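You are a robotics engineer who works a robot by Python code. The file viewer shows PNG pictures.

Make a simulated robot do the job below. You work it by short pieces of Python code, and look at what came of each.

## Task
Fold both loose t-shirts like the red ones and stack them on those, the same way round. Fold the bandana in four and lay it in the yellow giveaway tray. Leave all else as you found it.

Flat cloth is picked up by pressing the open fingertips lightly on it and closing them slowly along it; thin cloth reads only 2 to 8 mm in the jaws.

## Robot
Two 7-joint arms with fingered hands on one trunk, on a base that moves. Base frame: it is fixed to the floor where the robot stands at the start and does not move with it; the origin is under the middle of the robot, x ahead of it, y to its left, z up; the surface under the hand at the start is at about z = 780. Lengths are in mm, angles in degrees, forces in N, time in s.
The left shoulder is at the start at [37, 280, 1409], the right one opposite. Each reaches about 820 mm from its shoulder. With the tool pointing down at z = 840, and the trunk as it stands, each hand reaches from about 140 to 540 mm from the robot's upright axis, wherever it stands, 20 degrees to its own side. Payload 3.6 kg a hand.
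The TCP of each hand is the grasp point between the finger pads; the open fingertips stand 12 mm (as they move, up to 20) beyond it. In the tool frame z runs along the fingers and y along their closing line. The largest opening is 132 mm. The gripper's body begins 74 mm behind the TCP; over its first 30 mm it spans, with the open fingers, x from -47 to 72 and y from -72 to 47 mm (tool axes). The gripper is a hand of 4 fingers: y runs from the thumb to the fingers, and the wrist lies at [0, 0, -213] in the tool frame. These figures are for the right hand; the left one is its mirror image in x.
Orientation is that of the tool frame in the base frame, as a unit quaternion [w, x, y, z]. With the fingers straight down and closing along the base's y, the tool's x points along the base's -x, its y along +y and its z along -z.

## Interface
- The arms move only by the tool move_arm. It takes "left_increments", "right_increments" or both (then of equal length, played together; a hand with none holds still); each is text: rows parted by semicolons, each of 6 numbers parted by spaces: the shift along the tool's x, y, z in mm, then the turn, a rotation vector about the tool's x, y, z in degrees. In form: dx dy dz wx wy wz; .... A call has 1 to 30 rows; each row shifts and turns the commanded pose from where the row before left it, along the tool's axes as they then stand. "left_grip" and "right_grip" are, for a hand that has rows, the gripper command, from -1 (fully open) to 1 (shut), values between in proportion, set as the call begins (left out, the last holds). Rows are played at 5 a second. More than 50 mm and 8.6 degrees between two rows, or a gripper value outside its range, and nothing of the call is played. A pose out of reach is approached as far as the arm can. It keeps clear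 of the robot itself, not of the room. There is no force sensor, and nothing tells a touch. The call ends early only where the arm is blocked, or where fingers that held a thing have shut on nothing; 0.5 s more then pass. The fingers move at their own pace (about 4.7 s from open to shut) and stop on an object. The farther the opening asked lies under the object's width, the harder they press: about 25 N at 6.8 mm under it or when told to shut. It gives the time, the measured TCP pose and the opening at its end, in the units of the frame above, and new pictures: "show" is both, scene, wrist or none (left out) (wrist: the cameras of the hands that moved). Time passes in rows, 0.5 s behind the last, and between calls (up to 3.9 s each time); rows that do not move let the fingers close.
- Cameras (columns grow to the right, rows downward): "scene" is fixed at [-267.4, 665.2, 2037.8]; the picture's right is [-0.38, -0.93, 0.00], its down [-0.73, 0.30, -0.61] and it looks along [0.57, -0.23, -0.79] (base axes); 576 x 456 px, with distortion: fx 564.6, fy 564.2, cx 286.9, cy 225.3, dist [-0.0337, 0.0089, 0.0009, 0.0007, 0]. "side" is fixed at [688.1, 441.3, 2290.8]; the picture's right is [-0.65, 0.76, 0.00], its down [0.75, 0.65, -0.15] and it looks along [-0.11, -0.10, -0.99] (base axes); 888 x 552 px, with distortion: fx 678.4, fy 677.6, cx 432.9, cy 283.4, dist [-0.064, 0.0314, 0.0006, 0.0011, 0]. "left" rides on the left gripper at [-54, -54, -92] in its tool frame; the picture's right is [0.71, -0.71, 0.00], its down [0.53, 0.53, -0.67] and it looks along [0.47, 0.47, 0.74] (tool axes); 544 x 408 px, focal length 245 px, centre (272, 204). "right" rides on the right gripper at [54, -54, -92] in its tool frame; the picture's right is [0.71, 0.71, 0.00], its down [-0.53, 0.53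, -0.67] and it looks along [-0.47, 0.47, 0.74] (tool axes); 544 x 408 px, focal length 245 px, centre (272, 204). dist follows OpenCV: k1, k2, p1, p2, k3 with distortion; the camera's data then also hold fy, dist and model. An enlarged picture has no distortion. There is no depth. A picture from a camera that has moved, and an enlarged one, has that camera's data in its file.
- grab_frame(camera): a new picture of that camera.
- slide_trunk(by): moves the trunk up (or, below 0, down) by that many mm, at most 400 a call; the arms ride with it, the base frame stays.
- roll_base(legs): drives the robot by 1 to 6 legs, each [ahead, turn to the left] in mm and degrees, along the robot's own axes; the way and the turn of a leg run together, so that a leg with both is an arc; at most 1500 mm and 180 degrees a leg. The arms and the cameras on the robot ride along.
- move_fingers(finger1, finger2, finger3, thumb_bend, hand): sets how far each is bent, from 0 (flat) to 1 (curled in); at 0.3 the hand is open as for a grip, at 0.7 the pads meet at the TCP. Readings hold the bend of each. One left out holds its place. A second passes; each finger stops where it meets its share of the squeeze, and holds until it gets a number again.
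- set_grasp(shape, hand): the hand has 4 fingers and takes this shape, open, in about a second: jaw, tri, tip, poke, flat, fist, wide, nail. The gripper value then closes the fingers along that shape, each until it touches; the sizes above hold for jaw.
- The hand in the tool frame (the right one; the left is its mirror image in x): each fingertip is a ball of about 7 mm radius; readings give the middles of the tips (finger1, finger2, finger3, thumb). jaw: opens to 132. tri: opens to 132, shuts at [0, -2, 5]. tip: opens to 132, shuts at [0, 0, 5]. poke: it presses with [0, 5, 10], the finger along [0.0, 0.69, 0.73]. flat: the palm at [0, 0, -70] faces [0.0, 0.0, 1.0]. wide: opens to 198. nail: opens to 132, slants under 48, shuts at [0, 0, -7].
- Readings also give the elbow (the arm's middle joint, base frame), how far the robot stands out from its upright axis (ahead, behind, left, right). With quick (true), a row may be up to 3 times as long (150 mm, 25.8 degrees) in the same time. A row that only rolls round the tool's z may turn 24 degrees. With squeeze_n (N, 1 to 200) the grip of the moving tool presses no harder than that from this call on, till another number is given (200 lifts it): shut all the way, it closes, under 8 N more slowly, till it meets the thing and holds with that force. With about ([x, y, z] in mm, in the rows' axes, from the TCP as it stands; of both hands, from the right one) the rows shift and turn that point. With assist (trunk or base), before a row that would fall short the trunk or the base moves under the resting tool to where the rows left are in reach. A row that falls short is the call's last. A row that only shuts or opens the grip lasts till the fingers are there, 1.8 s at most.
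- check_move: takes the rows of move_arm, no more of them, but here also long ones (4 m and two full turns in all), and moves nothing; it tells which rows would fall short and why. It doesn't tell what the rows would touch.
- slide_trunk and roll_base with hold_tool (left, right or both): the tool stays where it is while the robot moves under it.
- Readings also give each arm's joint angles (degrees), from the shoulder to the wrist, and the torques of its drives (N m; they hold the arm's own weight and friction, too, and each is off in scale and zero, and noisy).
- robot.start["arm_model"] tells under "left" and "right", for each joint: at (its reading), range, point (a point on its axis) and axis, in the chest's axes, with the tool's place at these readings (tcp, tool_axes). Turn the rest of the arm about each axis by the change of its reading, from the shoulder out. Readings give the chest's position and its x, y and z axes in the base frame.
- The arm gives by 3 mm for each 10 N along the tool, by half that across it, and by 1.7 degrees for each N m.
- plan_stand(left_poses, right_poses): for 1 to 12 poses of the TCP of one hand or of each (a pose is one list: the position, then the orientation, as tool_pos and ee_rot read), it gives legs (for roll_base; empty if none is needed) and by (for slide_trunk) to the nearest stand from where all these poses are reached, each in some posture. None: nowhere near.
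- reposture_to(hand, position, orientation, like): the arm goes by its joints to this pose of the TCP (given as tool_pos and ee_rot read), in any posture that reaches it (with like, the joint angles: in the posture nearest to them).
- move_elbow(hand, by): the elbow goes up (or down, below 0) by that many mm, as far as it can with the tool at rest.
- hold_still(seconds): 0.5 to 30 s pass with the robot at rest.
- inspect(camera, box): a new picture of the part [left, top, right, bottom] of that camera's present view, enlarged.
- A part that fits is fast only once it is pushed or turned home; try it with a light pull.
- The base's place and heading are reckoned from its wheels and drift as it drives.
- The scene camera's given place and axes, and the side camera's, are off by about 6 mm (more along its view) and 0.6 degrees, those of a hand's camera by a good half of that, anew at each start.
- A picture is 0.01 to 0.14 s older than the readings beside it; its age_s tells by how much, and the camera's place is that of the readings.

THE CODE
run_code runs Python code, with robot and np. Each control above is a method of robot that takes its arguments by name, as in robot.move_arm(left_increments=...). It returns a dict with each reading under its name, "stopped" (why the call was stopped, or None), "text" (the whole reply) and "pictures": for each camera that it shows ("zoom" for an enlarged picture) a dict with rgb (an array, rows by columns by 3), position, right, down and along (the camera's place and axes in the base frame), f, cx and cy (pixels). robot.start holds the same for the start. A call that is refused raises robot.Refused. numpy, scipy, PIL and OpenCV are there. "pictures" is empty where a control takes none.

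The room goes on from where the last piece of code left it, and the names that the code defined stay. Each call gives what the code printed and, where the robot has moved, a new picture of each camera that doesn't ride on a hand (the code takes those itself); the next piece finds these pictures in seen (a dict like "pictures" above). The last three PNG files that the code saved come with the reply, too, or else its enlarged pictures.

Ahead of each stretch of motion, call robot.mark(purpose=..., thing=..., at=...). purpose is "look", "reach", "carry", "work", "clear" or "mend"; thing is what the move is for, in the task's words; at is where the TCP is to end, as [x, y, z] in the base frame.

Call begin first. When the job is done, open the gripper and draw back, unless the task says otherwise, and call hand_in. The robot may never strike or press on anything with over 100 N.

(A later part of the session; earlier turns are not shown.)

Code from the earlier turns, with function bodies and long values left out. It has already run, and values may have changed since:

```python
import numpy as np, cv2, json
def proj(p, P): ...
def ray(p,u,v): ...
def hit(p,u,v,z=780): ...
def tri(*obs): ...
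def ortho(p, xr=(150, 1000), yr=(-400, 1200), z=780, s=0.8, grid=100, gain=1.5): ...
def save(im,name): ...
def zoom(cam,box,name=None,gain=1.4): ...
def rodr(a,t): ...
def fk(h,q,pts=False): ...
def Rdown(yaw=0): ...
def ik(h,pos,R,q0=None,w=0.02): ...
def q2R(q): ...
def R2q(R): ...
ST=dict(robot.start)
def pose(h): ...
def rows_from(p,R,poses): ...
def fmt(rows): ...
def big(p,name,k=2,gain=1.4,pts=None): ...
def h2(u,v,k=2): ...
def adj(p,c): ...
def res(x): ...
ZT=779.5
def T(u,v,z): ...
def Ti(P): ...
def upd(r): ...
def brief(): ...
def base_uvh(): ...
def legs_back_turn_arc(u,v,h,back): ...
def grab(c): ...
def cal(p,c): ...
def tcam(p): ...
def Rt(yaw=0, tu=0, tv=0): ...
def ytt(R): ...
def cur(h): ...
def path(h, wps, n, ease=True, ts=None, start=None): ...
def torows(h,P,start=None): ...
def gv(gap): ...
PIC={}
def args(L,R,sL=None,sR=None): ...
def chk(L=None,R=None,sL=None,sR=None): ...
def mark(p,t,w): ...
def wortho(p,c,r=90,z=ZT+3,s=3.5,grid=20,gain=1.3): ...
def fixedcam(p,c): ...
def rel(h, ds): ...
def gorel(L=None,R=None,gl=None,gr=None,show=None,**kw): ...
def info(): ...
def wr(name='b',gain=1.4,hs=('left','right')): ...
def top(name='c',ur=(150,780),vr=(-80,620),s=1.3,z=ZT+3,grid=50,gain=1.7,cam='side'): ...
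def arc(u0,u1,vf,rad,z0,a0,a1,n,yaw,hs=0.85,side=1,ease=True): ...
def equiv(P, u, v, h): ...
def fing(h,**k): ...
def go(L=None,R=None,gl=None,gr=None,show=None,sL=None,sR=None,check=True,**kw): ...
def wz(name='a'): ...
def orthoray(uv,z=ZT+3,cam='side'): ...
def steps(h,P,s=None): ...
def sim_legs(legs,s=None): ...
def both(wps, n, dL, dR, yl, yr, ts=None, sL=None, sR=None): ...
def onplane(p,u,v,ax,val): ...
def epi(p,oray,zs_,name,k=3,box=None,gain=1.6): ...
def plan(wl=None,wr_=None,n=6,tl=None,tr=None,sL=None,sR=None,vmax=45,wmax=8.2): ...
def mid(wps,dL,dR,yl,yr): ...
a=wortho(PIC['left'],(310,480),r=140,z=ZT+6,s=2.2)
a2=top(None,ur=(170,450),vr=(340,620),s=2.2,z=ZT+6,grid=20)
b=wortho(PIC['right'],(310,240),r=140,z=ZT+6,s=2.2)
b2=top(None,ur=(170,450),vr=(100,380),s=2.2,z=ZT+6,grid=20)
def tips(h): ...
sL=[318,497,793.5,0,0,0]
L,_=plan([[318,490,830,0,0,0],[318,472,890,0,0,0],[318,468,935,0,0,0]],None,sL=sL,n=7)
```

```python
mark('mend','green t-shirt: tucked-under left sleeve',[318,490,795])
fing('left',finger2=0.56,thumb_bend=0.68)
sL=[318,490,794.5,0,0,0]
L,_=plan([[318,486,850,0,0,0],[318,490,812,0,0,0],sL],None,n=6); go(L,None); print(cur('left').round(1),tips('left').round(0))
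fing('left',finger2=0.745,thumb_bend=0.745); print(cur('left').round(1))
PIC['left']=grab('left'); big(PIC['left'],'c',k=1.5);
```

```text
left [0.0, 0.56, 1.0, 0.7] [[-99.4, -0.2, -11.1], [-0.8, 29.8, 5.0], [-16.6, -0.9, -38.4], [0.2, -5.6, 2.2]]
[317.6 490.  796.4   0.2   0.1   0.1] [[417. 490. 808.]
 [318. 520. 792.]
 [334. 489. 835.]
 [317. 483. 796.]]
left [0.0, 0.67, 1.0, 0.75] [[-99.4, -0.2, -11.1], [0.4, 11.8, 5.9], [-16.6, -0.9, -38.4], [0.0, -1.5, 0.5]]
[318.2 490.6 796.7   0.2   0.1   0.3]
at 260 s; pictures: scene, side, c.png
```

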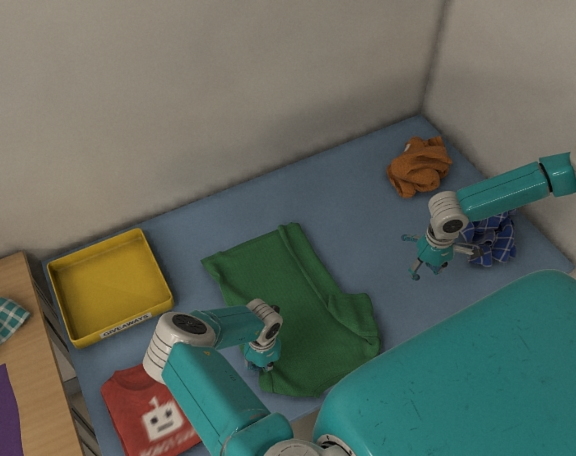

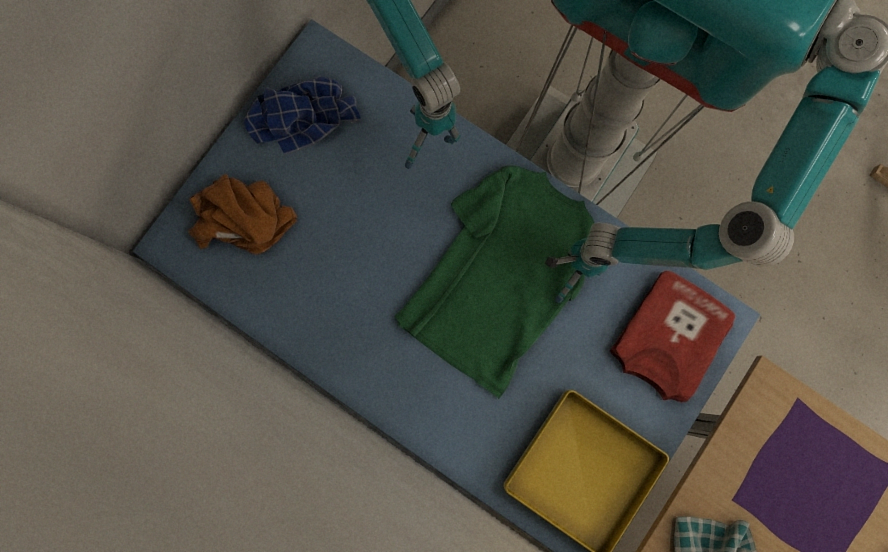

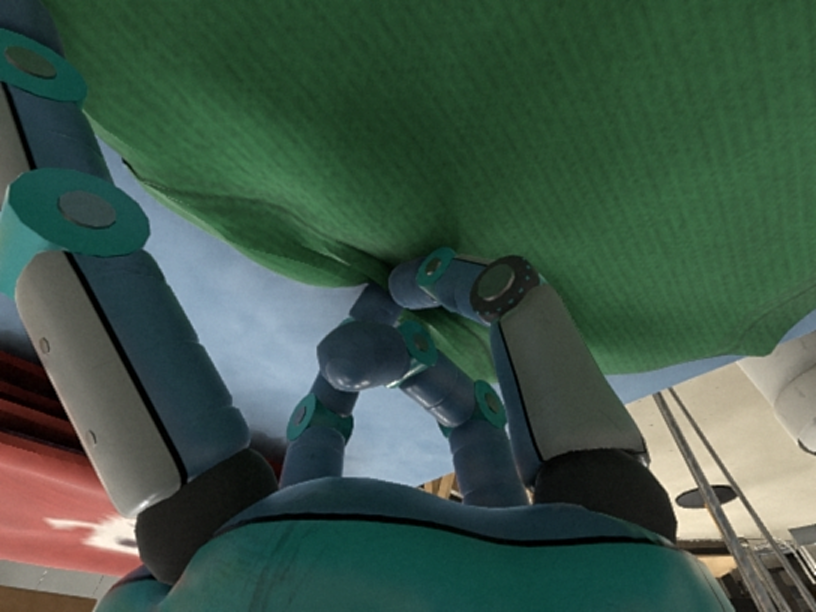

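```python
L,_=plan([[318,486,830,0,0,0],[318,472,890,0,0,0],[318,468,930,0,0,0]],None,sL=sL,n=7)
go(L,None,sL=sL,show='wrist'); info(); print(ST['left_bend'])
top('a',ur=(130,760),vr=(100,640),s=1.3)
zoom('scene',[170,215,400,430],'b',gain=1.6); big(PIC['left'],'c',k=1.5);
```

```text
left [318.  467.9 930.    0.1   0.1  -0.1] gap 84.5 tips [[-0.3, 11.1, 5.8], [-0.4, -1.2, 1.0]] tq [9.67, 4.88, 3.5, 1.05, 0.15, -0.07, -0.17]
right [289.1  69.2 928.4  -0.2  -0.3   0.2] gap 41.1 tips [[-0.4, 30.2, 4.6], [0.8, -30.2, 4.6]] tq [11.27, 3.95, 5.25, 1.29, 0.04, -0.01, 0.06]
t 266.5 stopped None
[0.0, 0.67, 1.0, 0.74]
at 267 s; pictures: scene, side, a.png, b.png, c.png
```

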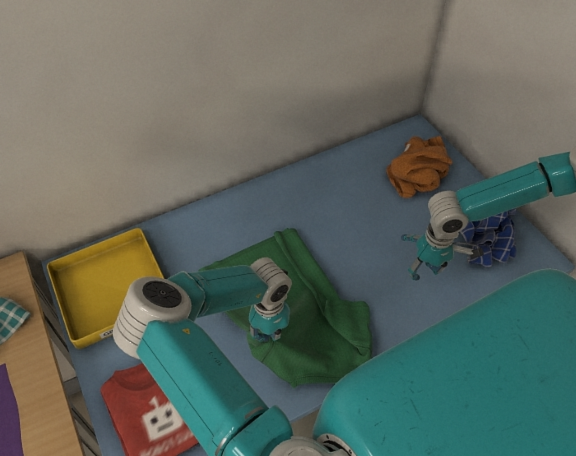

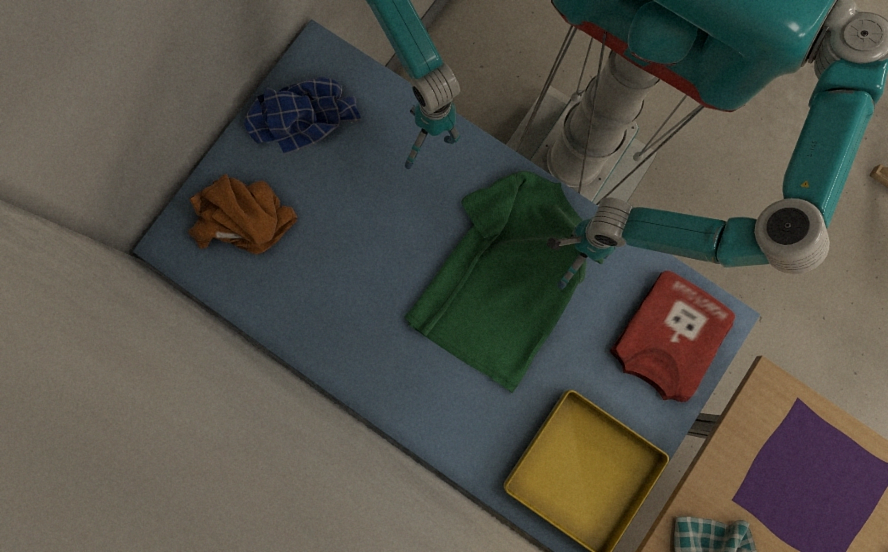

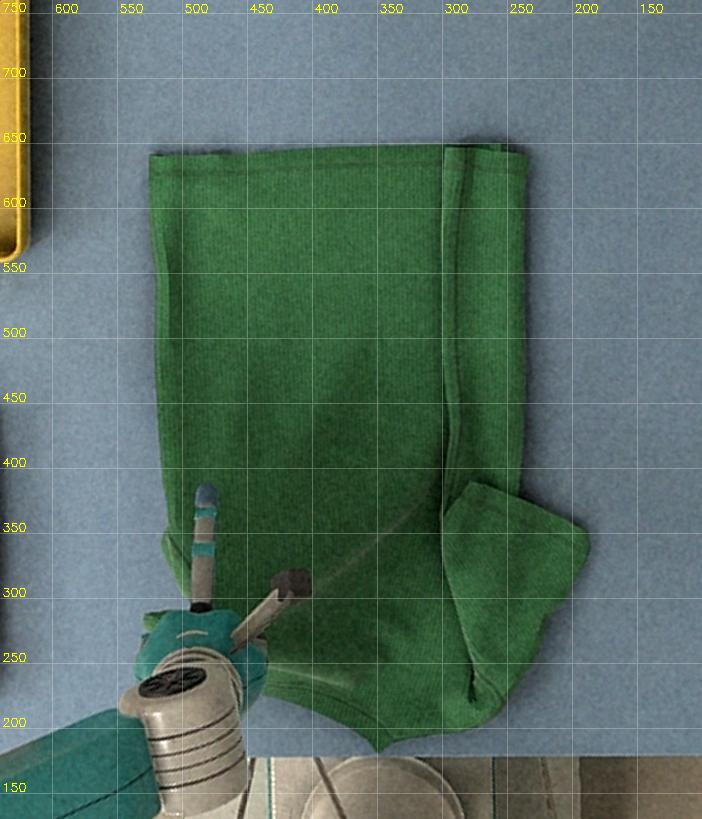

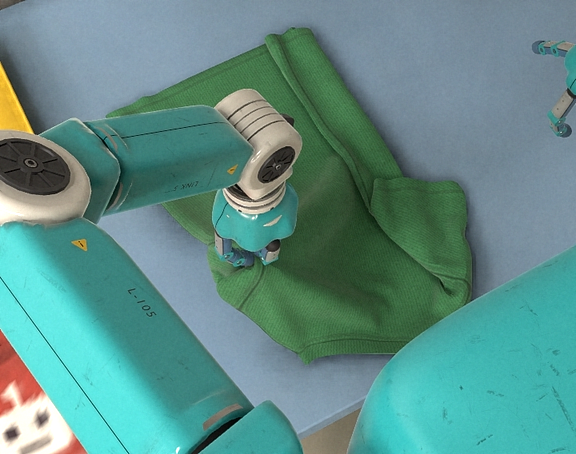

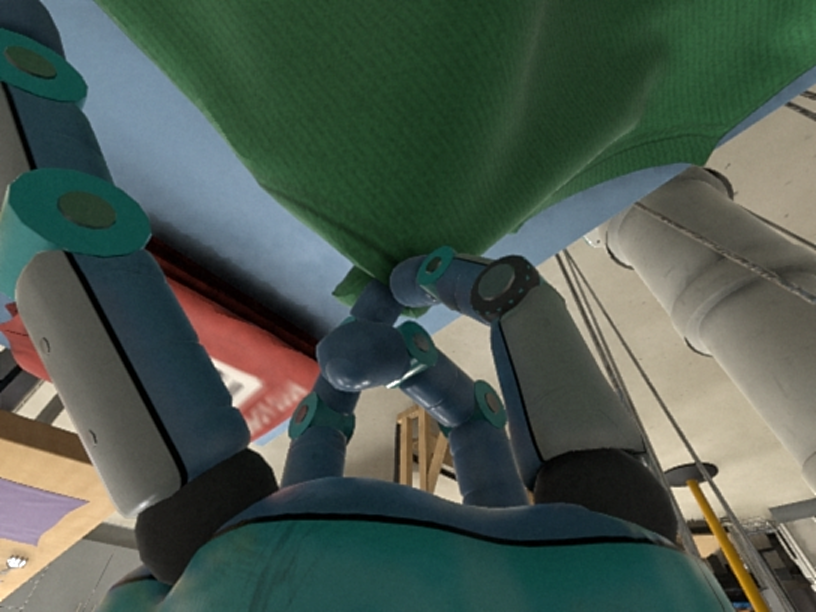

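```python
zoom('scene',[225,290,315,370],'a',gain=1.8)
zoom('left',[190,140,330,250],'b',gain=1.6)
PIC['right']=grab('right'); big(PIC['right'],'c',k=2);
```

```text
at 267 s; pictures: a.png, b.png, c.png
```

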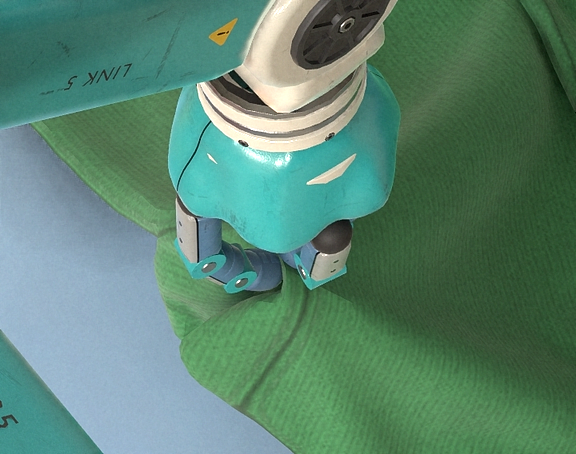

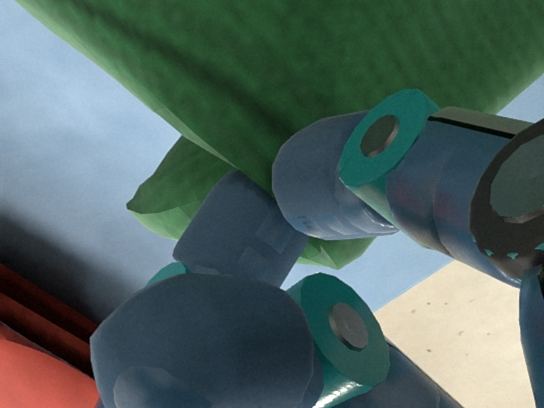

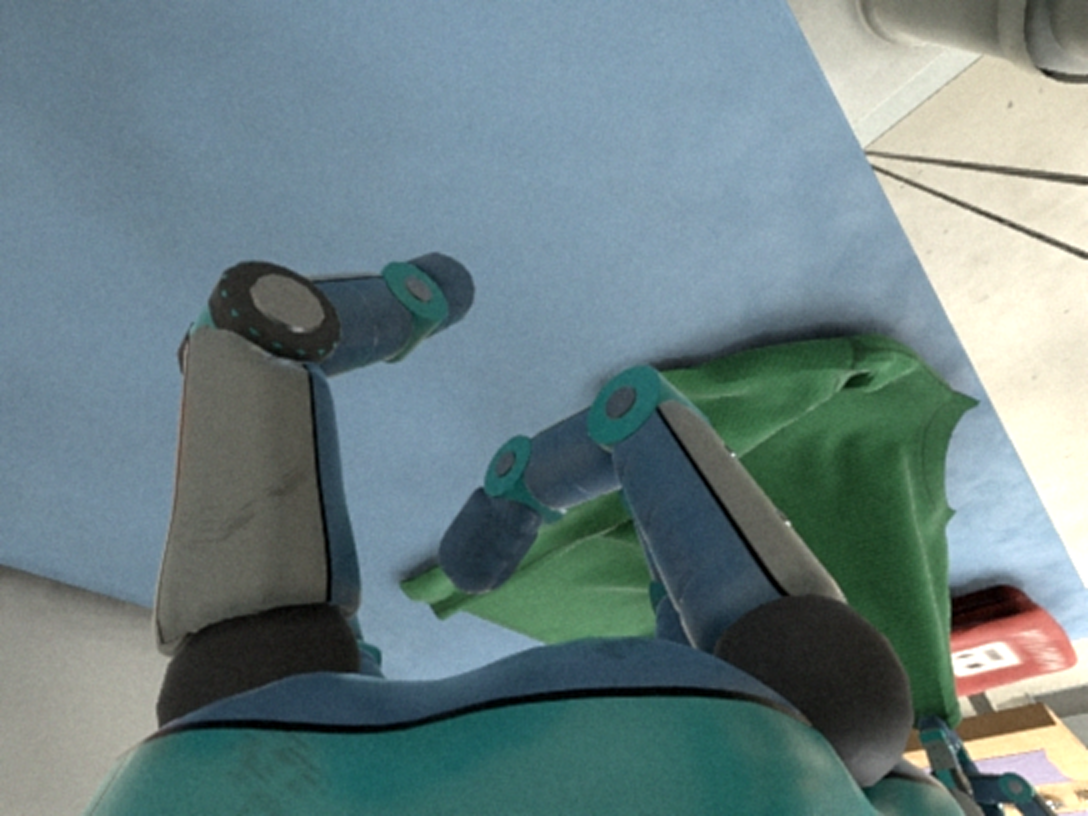

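```python
pz=tcam(zoom('left',[190,140,330,250]))
print(tri((pz,128,208),orthoray((287,530))))
top('a',ur=(200,420),vr=(400,600),s=4,grid=20)
epi(grab('left'),[orthoray((287,530))],[800,820,840,860,880,900],'b',k=4,box=[170,120,340,260])
```

```text
(array([317.81, 519.15, 888.33]), [0.171088488044783, 0.1710884880448948])
at 267 s; pictures: a.png, b.png
```

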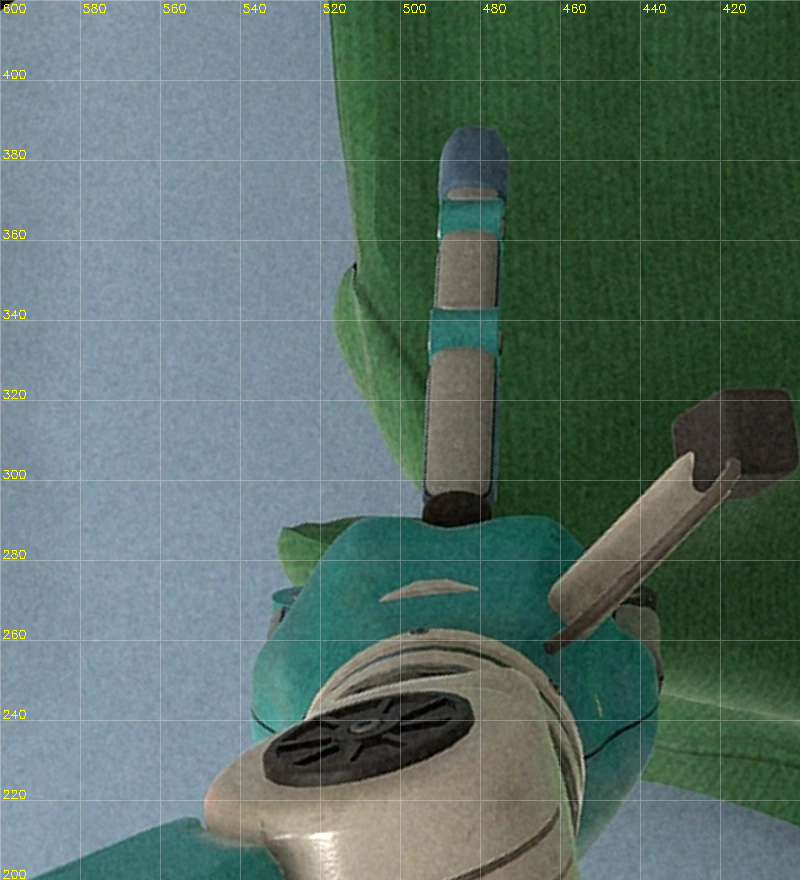

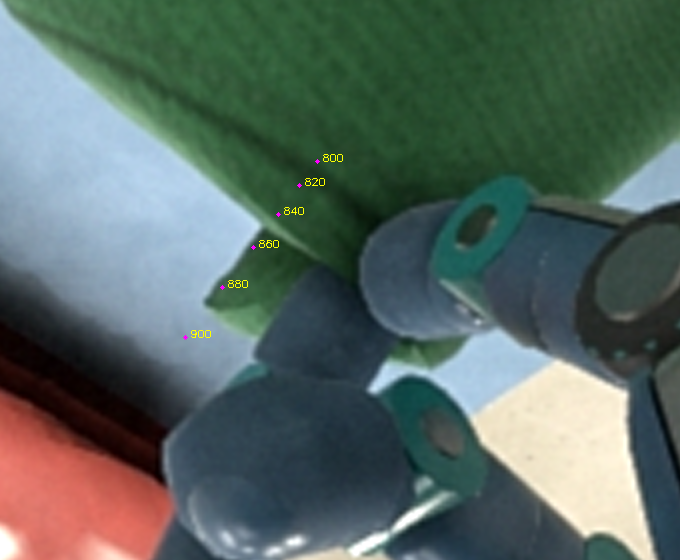

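```python
mark('mend','green t-shirt: lay the left sleeve out flat',[282,524,800])
L,_=plan([[300,500,895,0,0,12],[284,530,845,0,0,20],[282,524,801,0,0,12]],None,n=7)
go(L,None,show='wrist'); print(cur('left').round(1))
top('a',ur=(110,740),vr=(130,680),s=1.3)
zoom('scene',[170,215,400,430],'b',gain=1.6); big(PIC['left'],'c',k=1.5);
```

```text
[281.6 524.4 800.9  -0.2   0.   12.5]
at 269 s; pictures: scene, side, a.png, b.png, c.png
```

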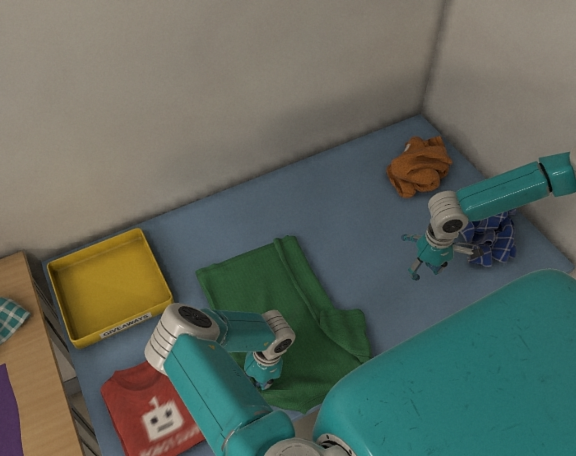

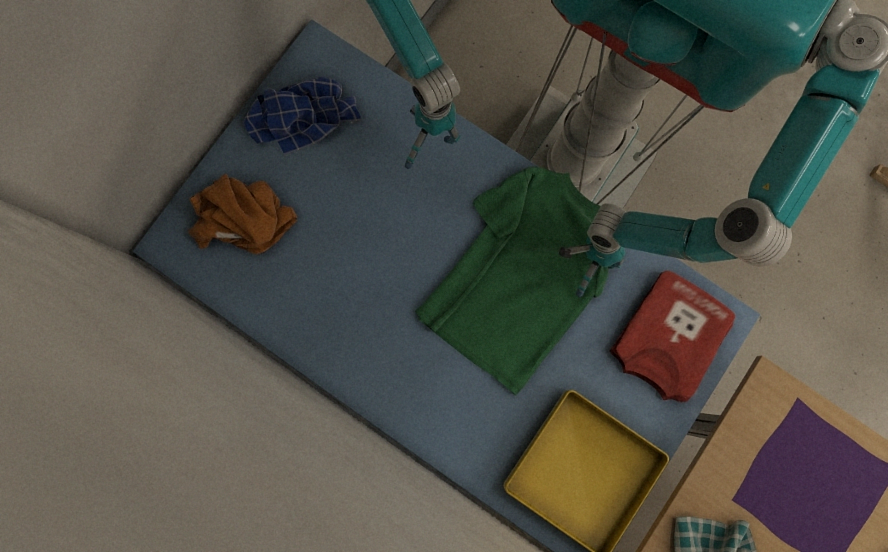

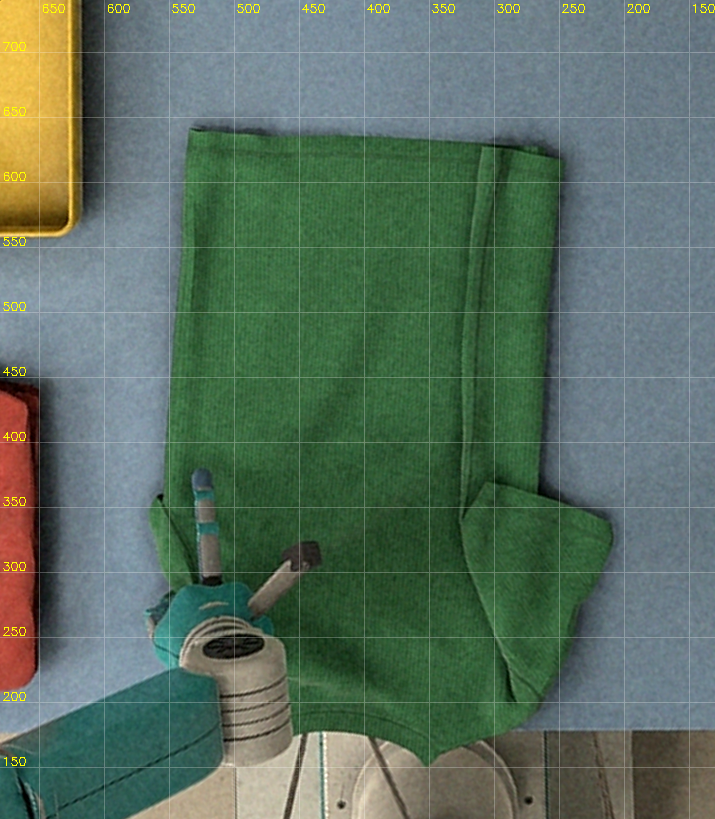

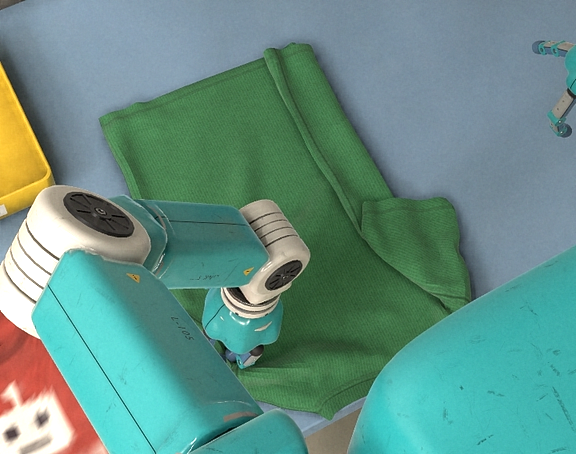

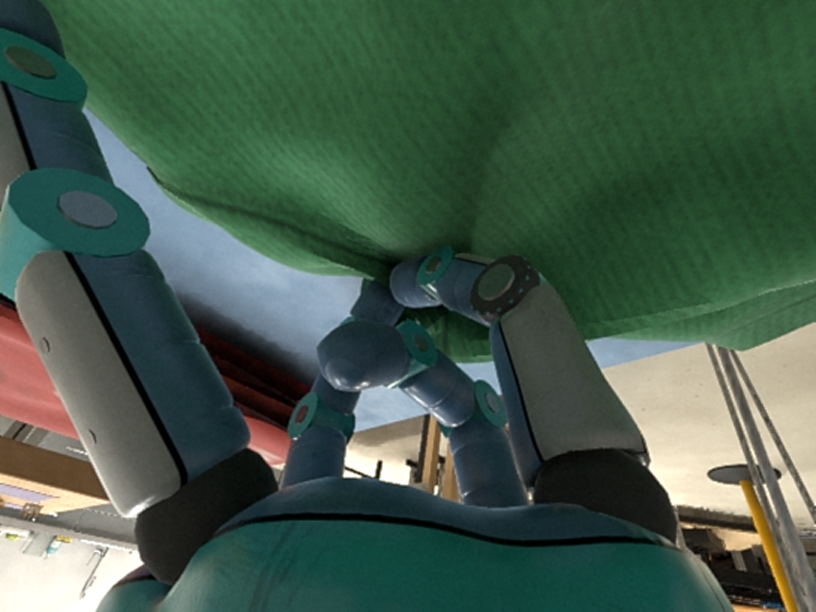

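```python
mark('mend','green t-shirt: turn the left side over to free the sleeve',[290,335,870])
L,_=plan([[284,500,850,0,0,12],[288,445,912,0,0,15],[292,395,928,0,0,18],[292,335,880,0,0,22]],None,n=8)
go(L,None,show='wrist'); print(cur('left').round(1))
top('a',ur=(110,740),vr=(130,680),s=1.3)
zoom('scene',[170,215,400,430],'b',gain=1.6); big(PIC['left'],'c',k=1.5);
```

```text
[292.6 335.4 881.5   0.3  -0.4  21.7]
at 273 s; pictures: scene, side, a.png, b.png, c.png
```

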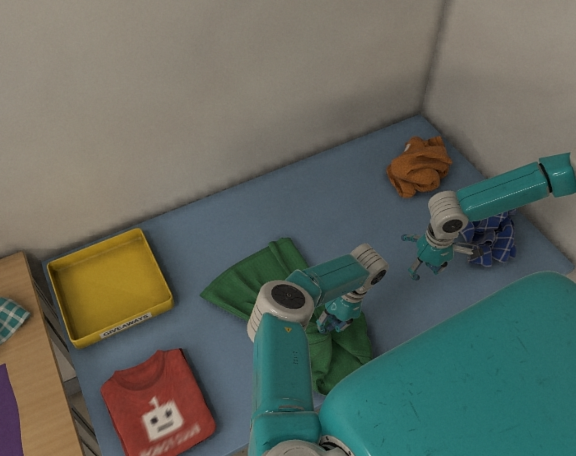

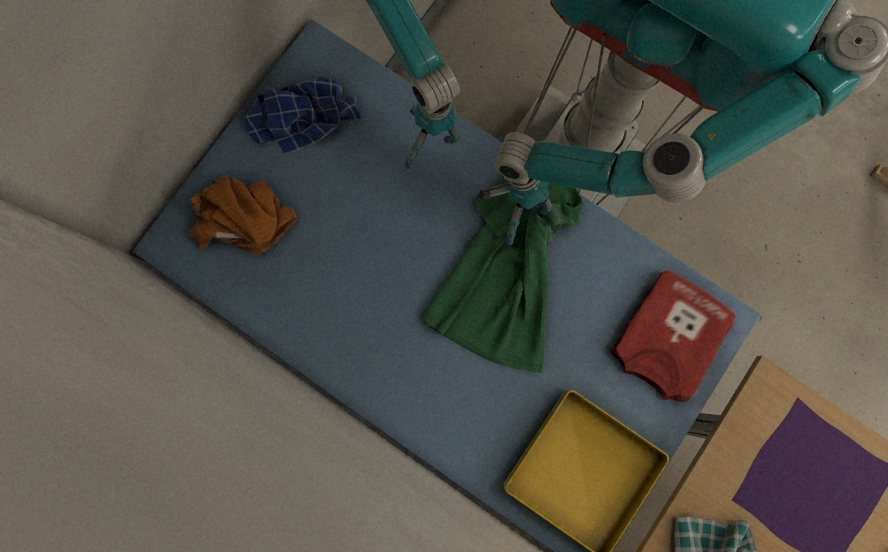

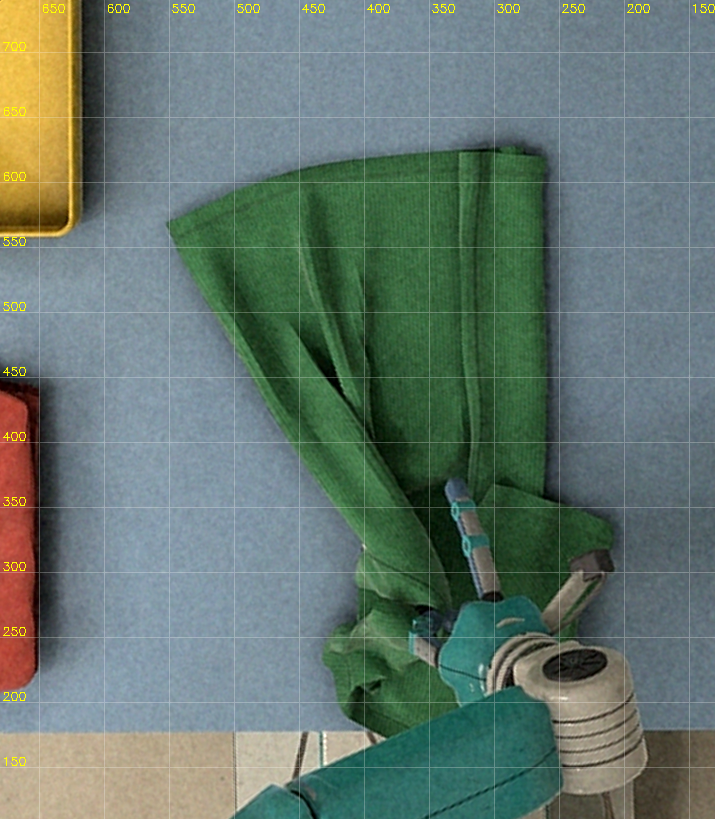

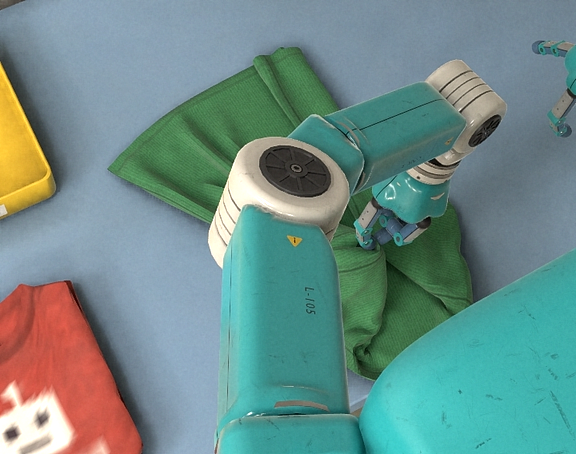

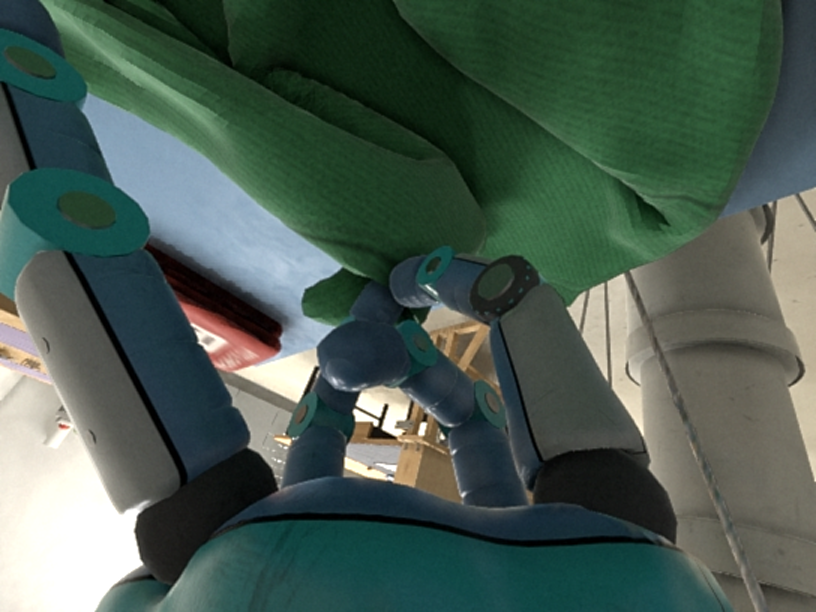

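```python
top('a',ur=(150,380),vr=(280,500),s=4,grid=20,gain=2.0)
zoom('left',[180,130,330,250],'b',gain=1.8)
zoom('scene',[280,300,380,400],'c',gain=1.8);
```

```text
at 273 s; pictures: a.png, b.png, c.png
```

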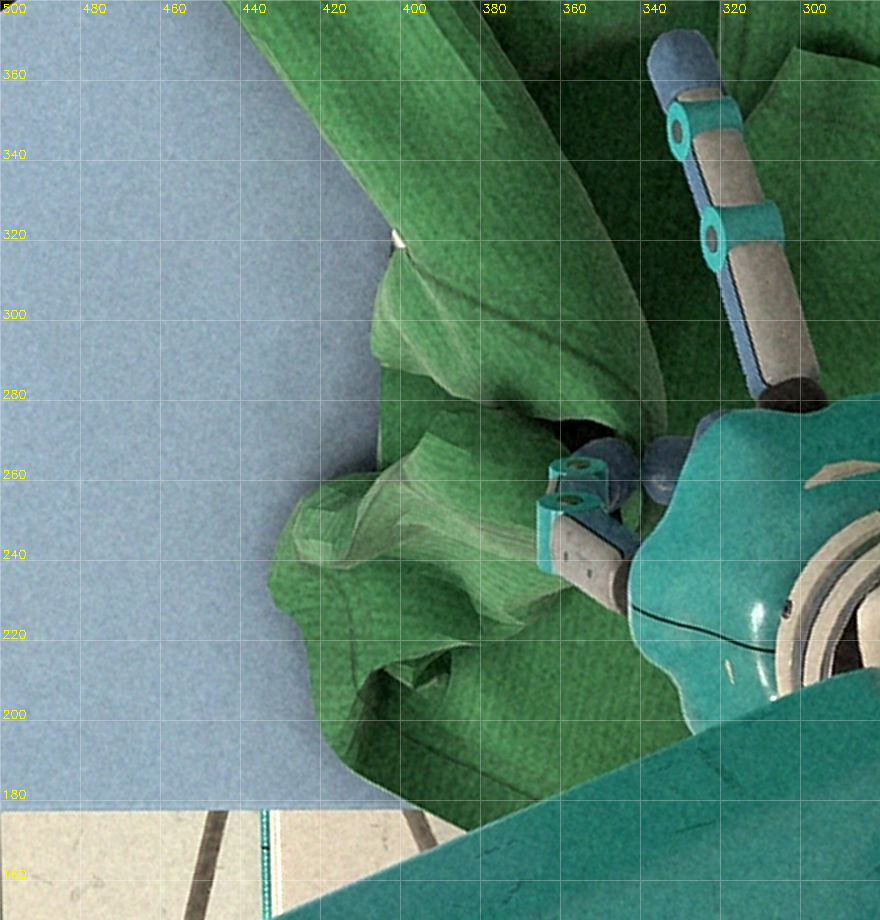

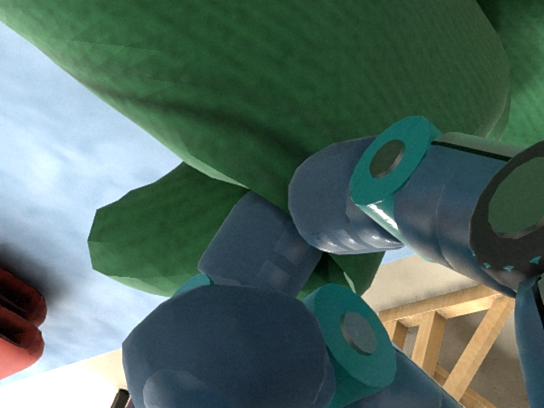

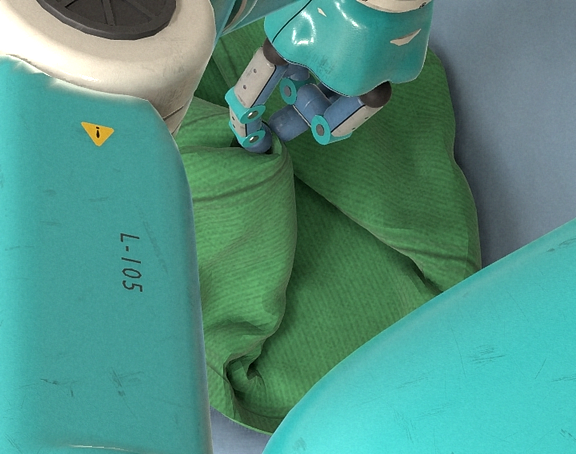

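```python
mark('mend','green t-shirt: turn the left side over to free the sleeve',[296,272,822])
L,R=plan([[294,300,852,0,0,28],[296,272,824,0,0,32]],[[300,-10,935,0,0,0]],n=5)
go(L,R,show='wrist'); print(cur('left').round(1))
top('a',ur=(150,400),vr=(230,480),s=3.5,grid=20,gain=2.0)
zoom('scene',[270,270,400,400],'b',gain=1.8); big(PIC['left'],'c',k=1.5);
```

```text
left hand would fall short: row 1, 2, 3, 4, 5 (row 1: the arm would meet the robot's body; short by 12.0 mm and 2.0 degrees; no clear posture reaches the last pose from here; with assist the robot looks for a place from which the rows are in reach)
Traceback (most recent call last):
  File "code96", line 3, in <module>
    go(L,R,show='wrist'); print(cur('left').round(1))
    ~~^^^^^^^^^^^^^^^^^^
  File "code30", line 4, in go
    if check and not chk(L,R,sL,sR): raise RuntimeError('out of reach')
                                     ^^^^^^^^^^^^^^^^^^^^^^^^^^^^^^^^^^
RuntimeError: out of reach
at 273 s; pictures: scene, side
```

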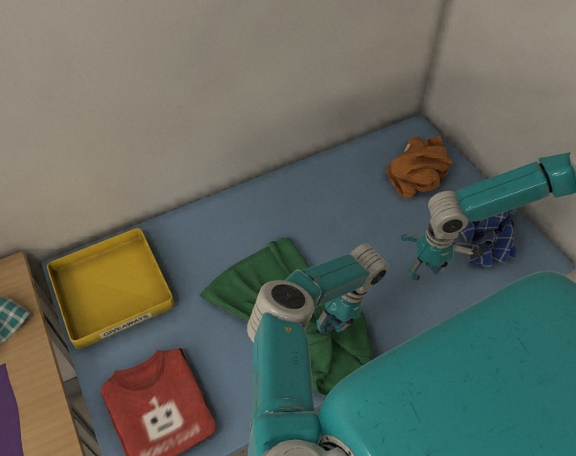

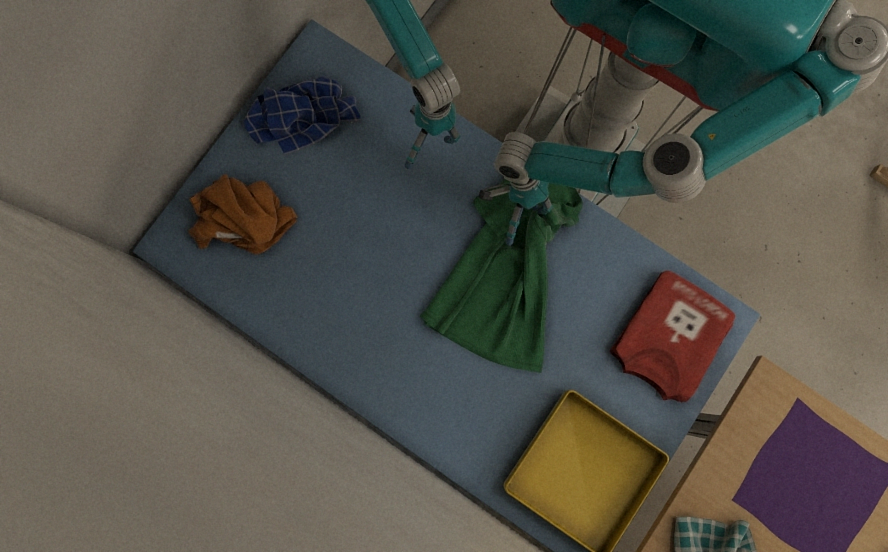

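```python
for w in ([300,275,822,0,0,10],[320,275,822,0,0,10],[320,275,822,0,0,20],[330,270,822,0,15,20],[320,275,822,0,0,0],[340,275,822,0,0,25],[320,275,822,-25,0,15],[320,275,822,0,-15,25]):
    L,_=plan([w],None,n=4); print(w,chk(L))
print(ST['left_elbow'],Ti(ST['left_elbow']),ST['left_joints'] if 'left_joints' in ST else list(ST.keys()))
```

```text
left hand would fall short: row 1, 2, 3, 4 (row 1: the arm would meet the robot's body; short by 14.0 mm and 2.0 degrees; the last pose is in reach with the trunk moved by -100.0 mm; with assist the robot looks for a place from which the rows are in reach)
[300, 275, 822, 0, 0, 10] False
left hand would fall short: row 1, 2, 3, 4 (row 1: the arm would meet the robot's body; short by 15.0 mm and 2.0 degrees; the last pose is in reach with the trunk moved by -150.0 mm; with assist the robot looks for a place from which the rows are in reach)
[320, 275, 822, 0, 0, 10] False
left hand would fall short: row 1, 2, 3, 4 (row 1: the arm would meet the robot's body; short by 16.0 mm and 0.0 degrees; the last pose is in reach with the trunk moved by -500.0 mm; with assist the robot looks for a place from which the rows are in reach)
[320, 275, 822, 0, 0, 20] False
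left hand would fall short: row 1, 2, 3, 4 (row 1: the arm would meet the robot's body; short by 17.0 mm and 3.0 degrees; the last pose is in reach with the trunk moved by -450.0 mm; with assist the robot looks for a place from which the rows are in reach)
[330, 270, 822, 0, 15, 20] False
left hand would fall short: row 3, 4 (row 3: the arm would meet the robot's body; short by 24.0 mm and 6.0 degrees; the last pose is in reach with the trunk moved by -100.0 mm; with assist the robot looks for a place from which the rows are in reach)
[320, 275, 822, 0, 0, 0] False
left hand would fall short: row 1, 2, 3, 4 (row 1: the arm would meet the robot's body; short by 19.0 mm and 1.0 degrees; no clear posture reaches the last pose from here; with assist the robot looks for a place from which the rows are in reach)
[340, 275, 822, 0, 0, 25] False
left hand would fall short: row 1, 2, 3, 4 (row 1: the arm would meet the robot's body; short by 16.0 mm and 5.0 degrees; the last pose is in reach with the trunk moved by -200.0 mm; with assist the robot looks for a place from which the rows are in reach)
[320, 275, 822, -25, 0, 15] False
left hand would fall short: row 1, 2, 3, 4 (row 1: the arm would meet the robot's body; short by 17.0 mm and 3.0 degrees; no clear posture reaches the last pose from here; with assist the robot looks for a place from which the rows are in reach)
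[320, 275, 822, 0, -15, 25] False
[156.0, 516.1, 1212.9] [ 204.63  498.82 1212.9 ] ['stopped', 'text', 'time', 'left_tool_pos', 'left_ee_rot', 'left_finger_gap', 'left_shape', 'left_bend', 'left_fingertips', 'left_joint angles', 'left_joint torques', 'left_elbow', 'right_tool_pos', 'right_ee_rot', 'right_finger_gap', 'right_shape', 'right_bend', 'right_fingertips', 'right_joint angles', 'right_joint torques', 'right_elbow', 'trunk travel left (down, up)', 'robot x, y, heading', 'stands out', 'chest position', 'chest axes', 'pictures', 'arm_model', 'cut short', "left joints allow a turn about the tool's z of", "right joints allow a turn about the tool's z of", 'stopped in row 7 (left hand)']
at 273 s; pictures: scene, side
```

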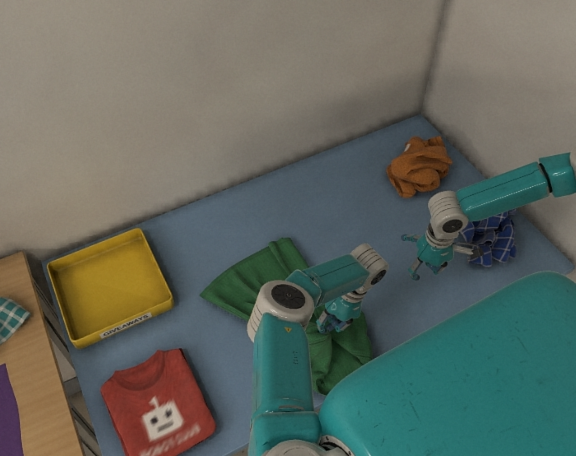

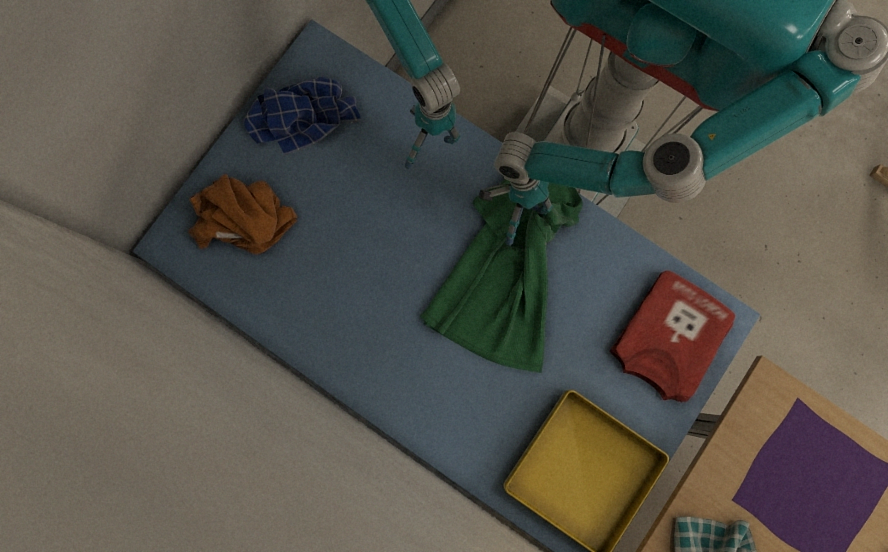

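```python
rays=[orthoray(x) for x in [(275,392),(260,420),(232,433),(205,408),(290,405)]]
epi(grab('left'),rays,[790,810,830,850,870,890],'a',k=6,box=[170,130,320,240])
epi(fixedcam(grab('scene'),'scene'),rays,[790,830,870],'b',k=8,box=[270,310,370,400])
```

```text
at 273 s; pictures: a.png, b.png
```

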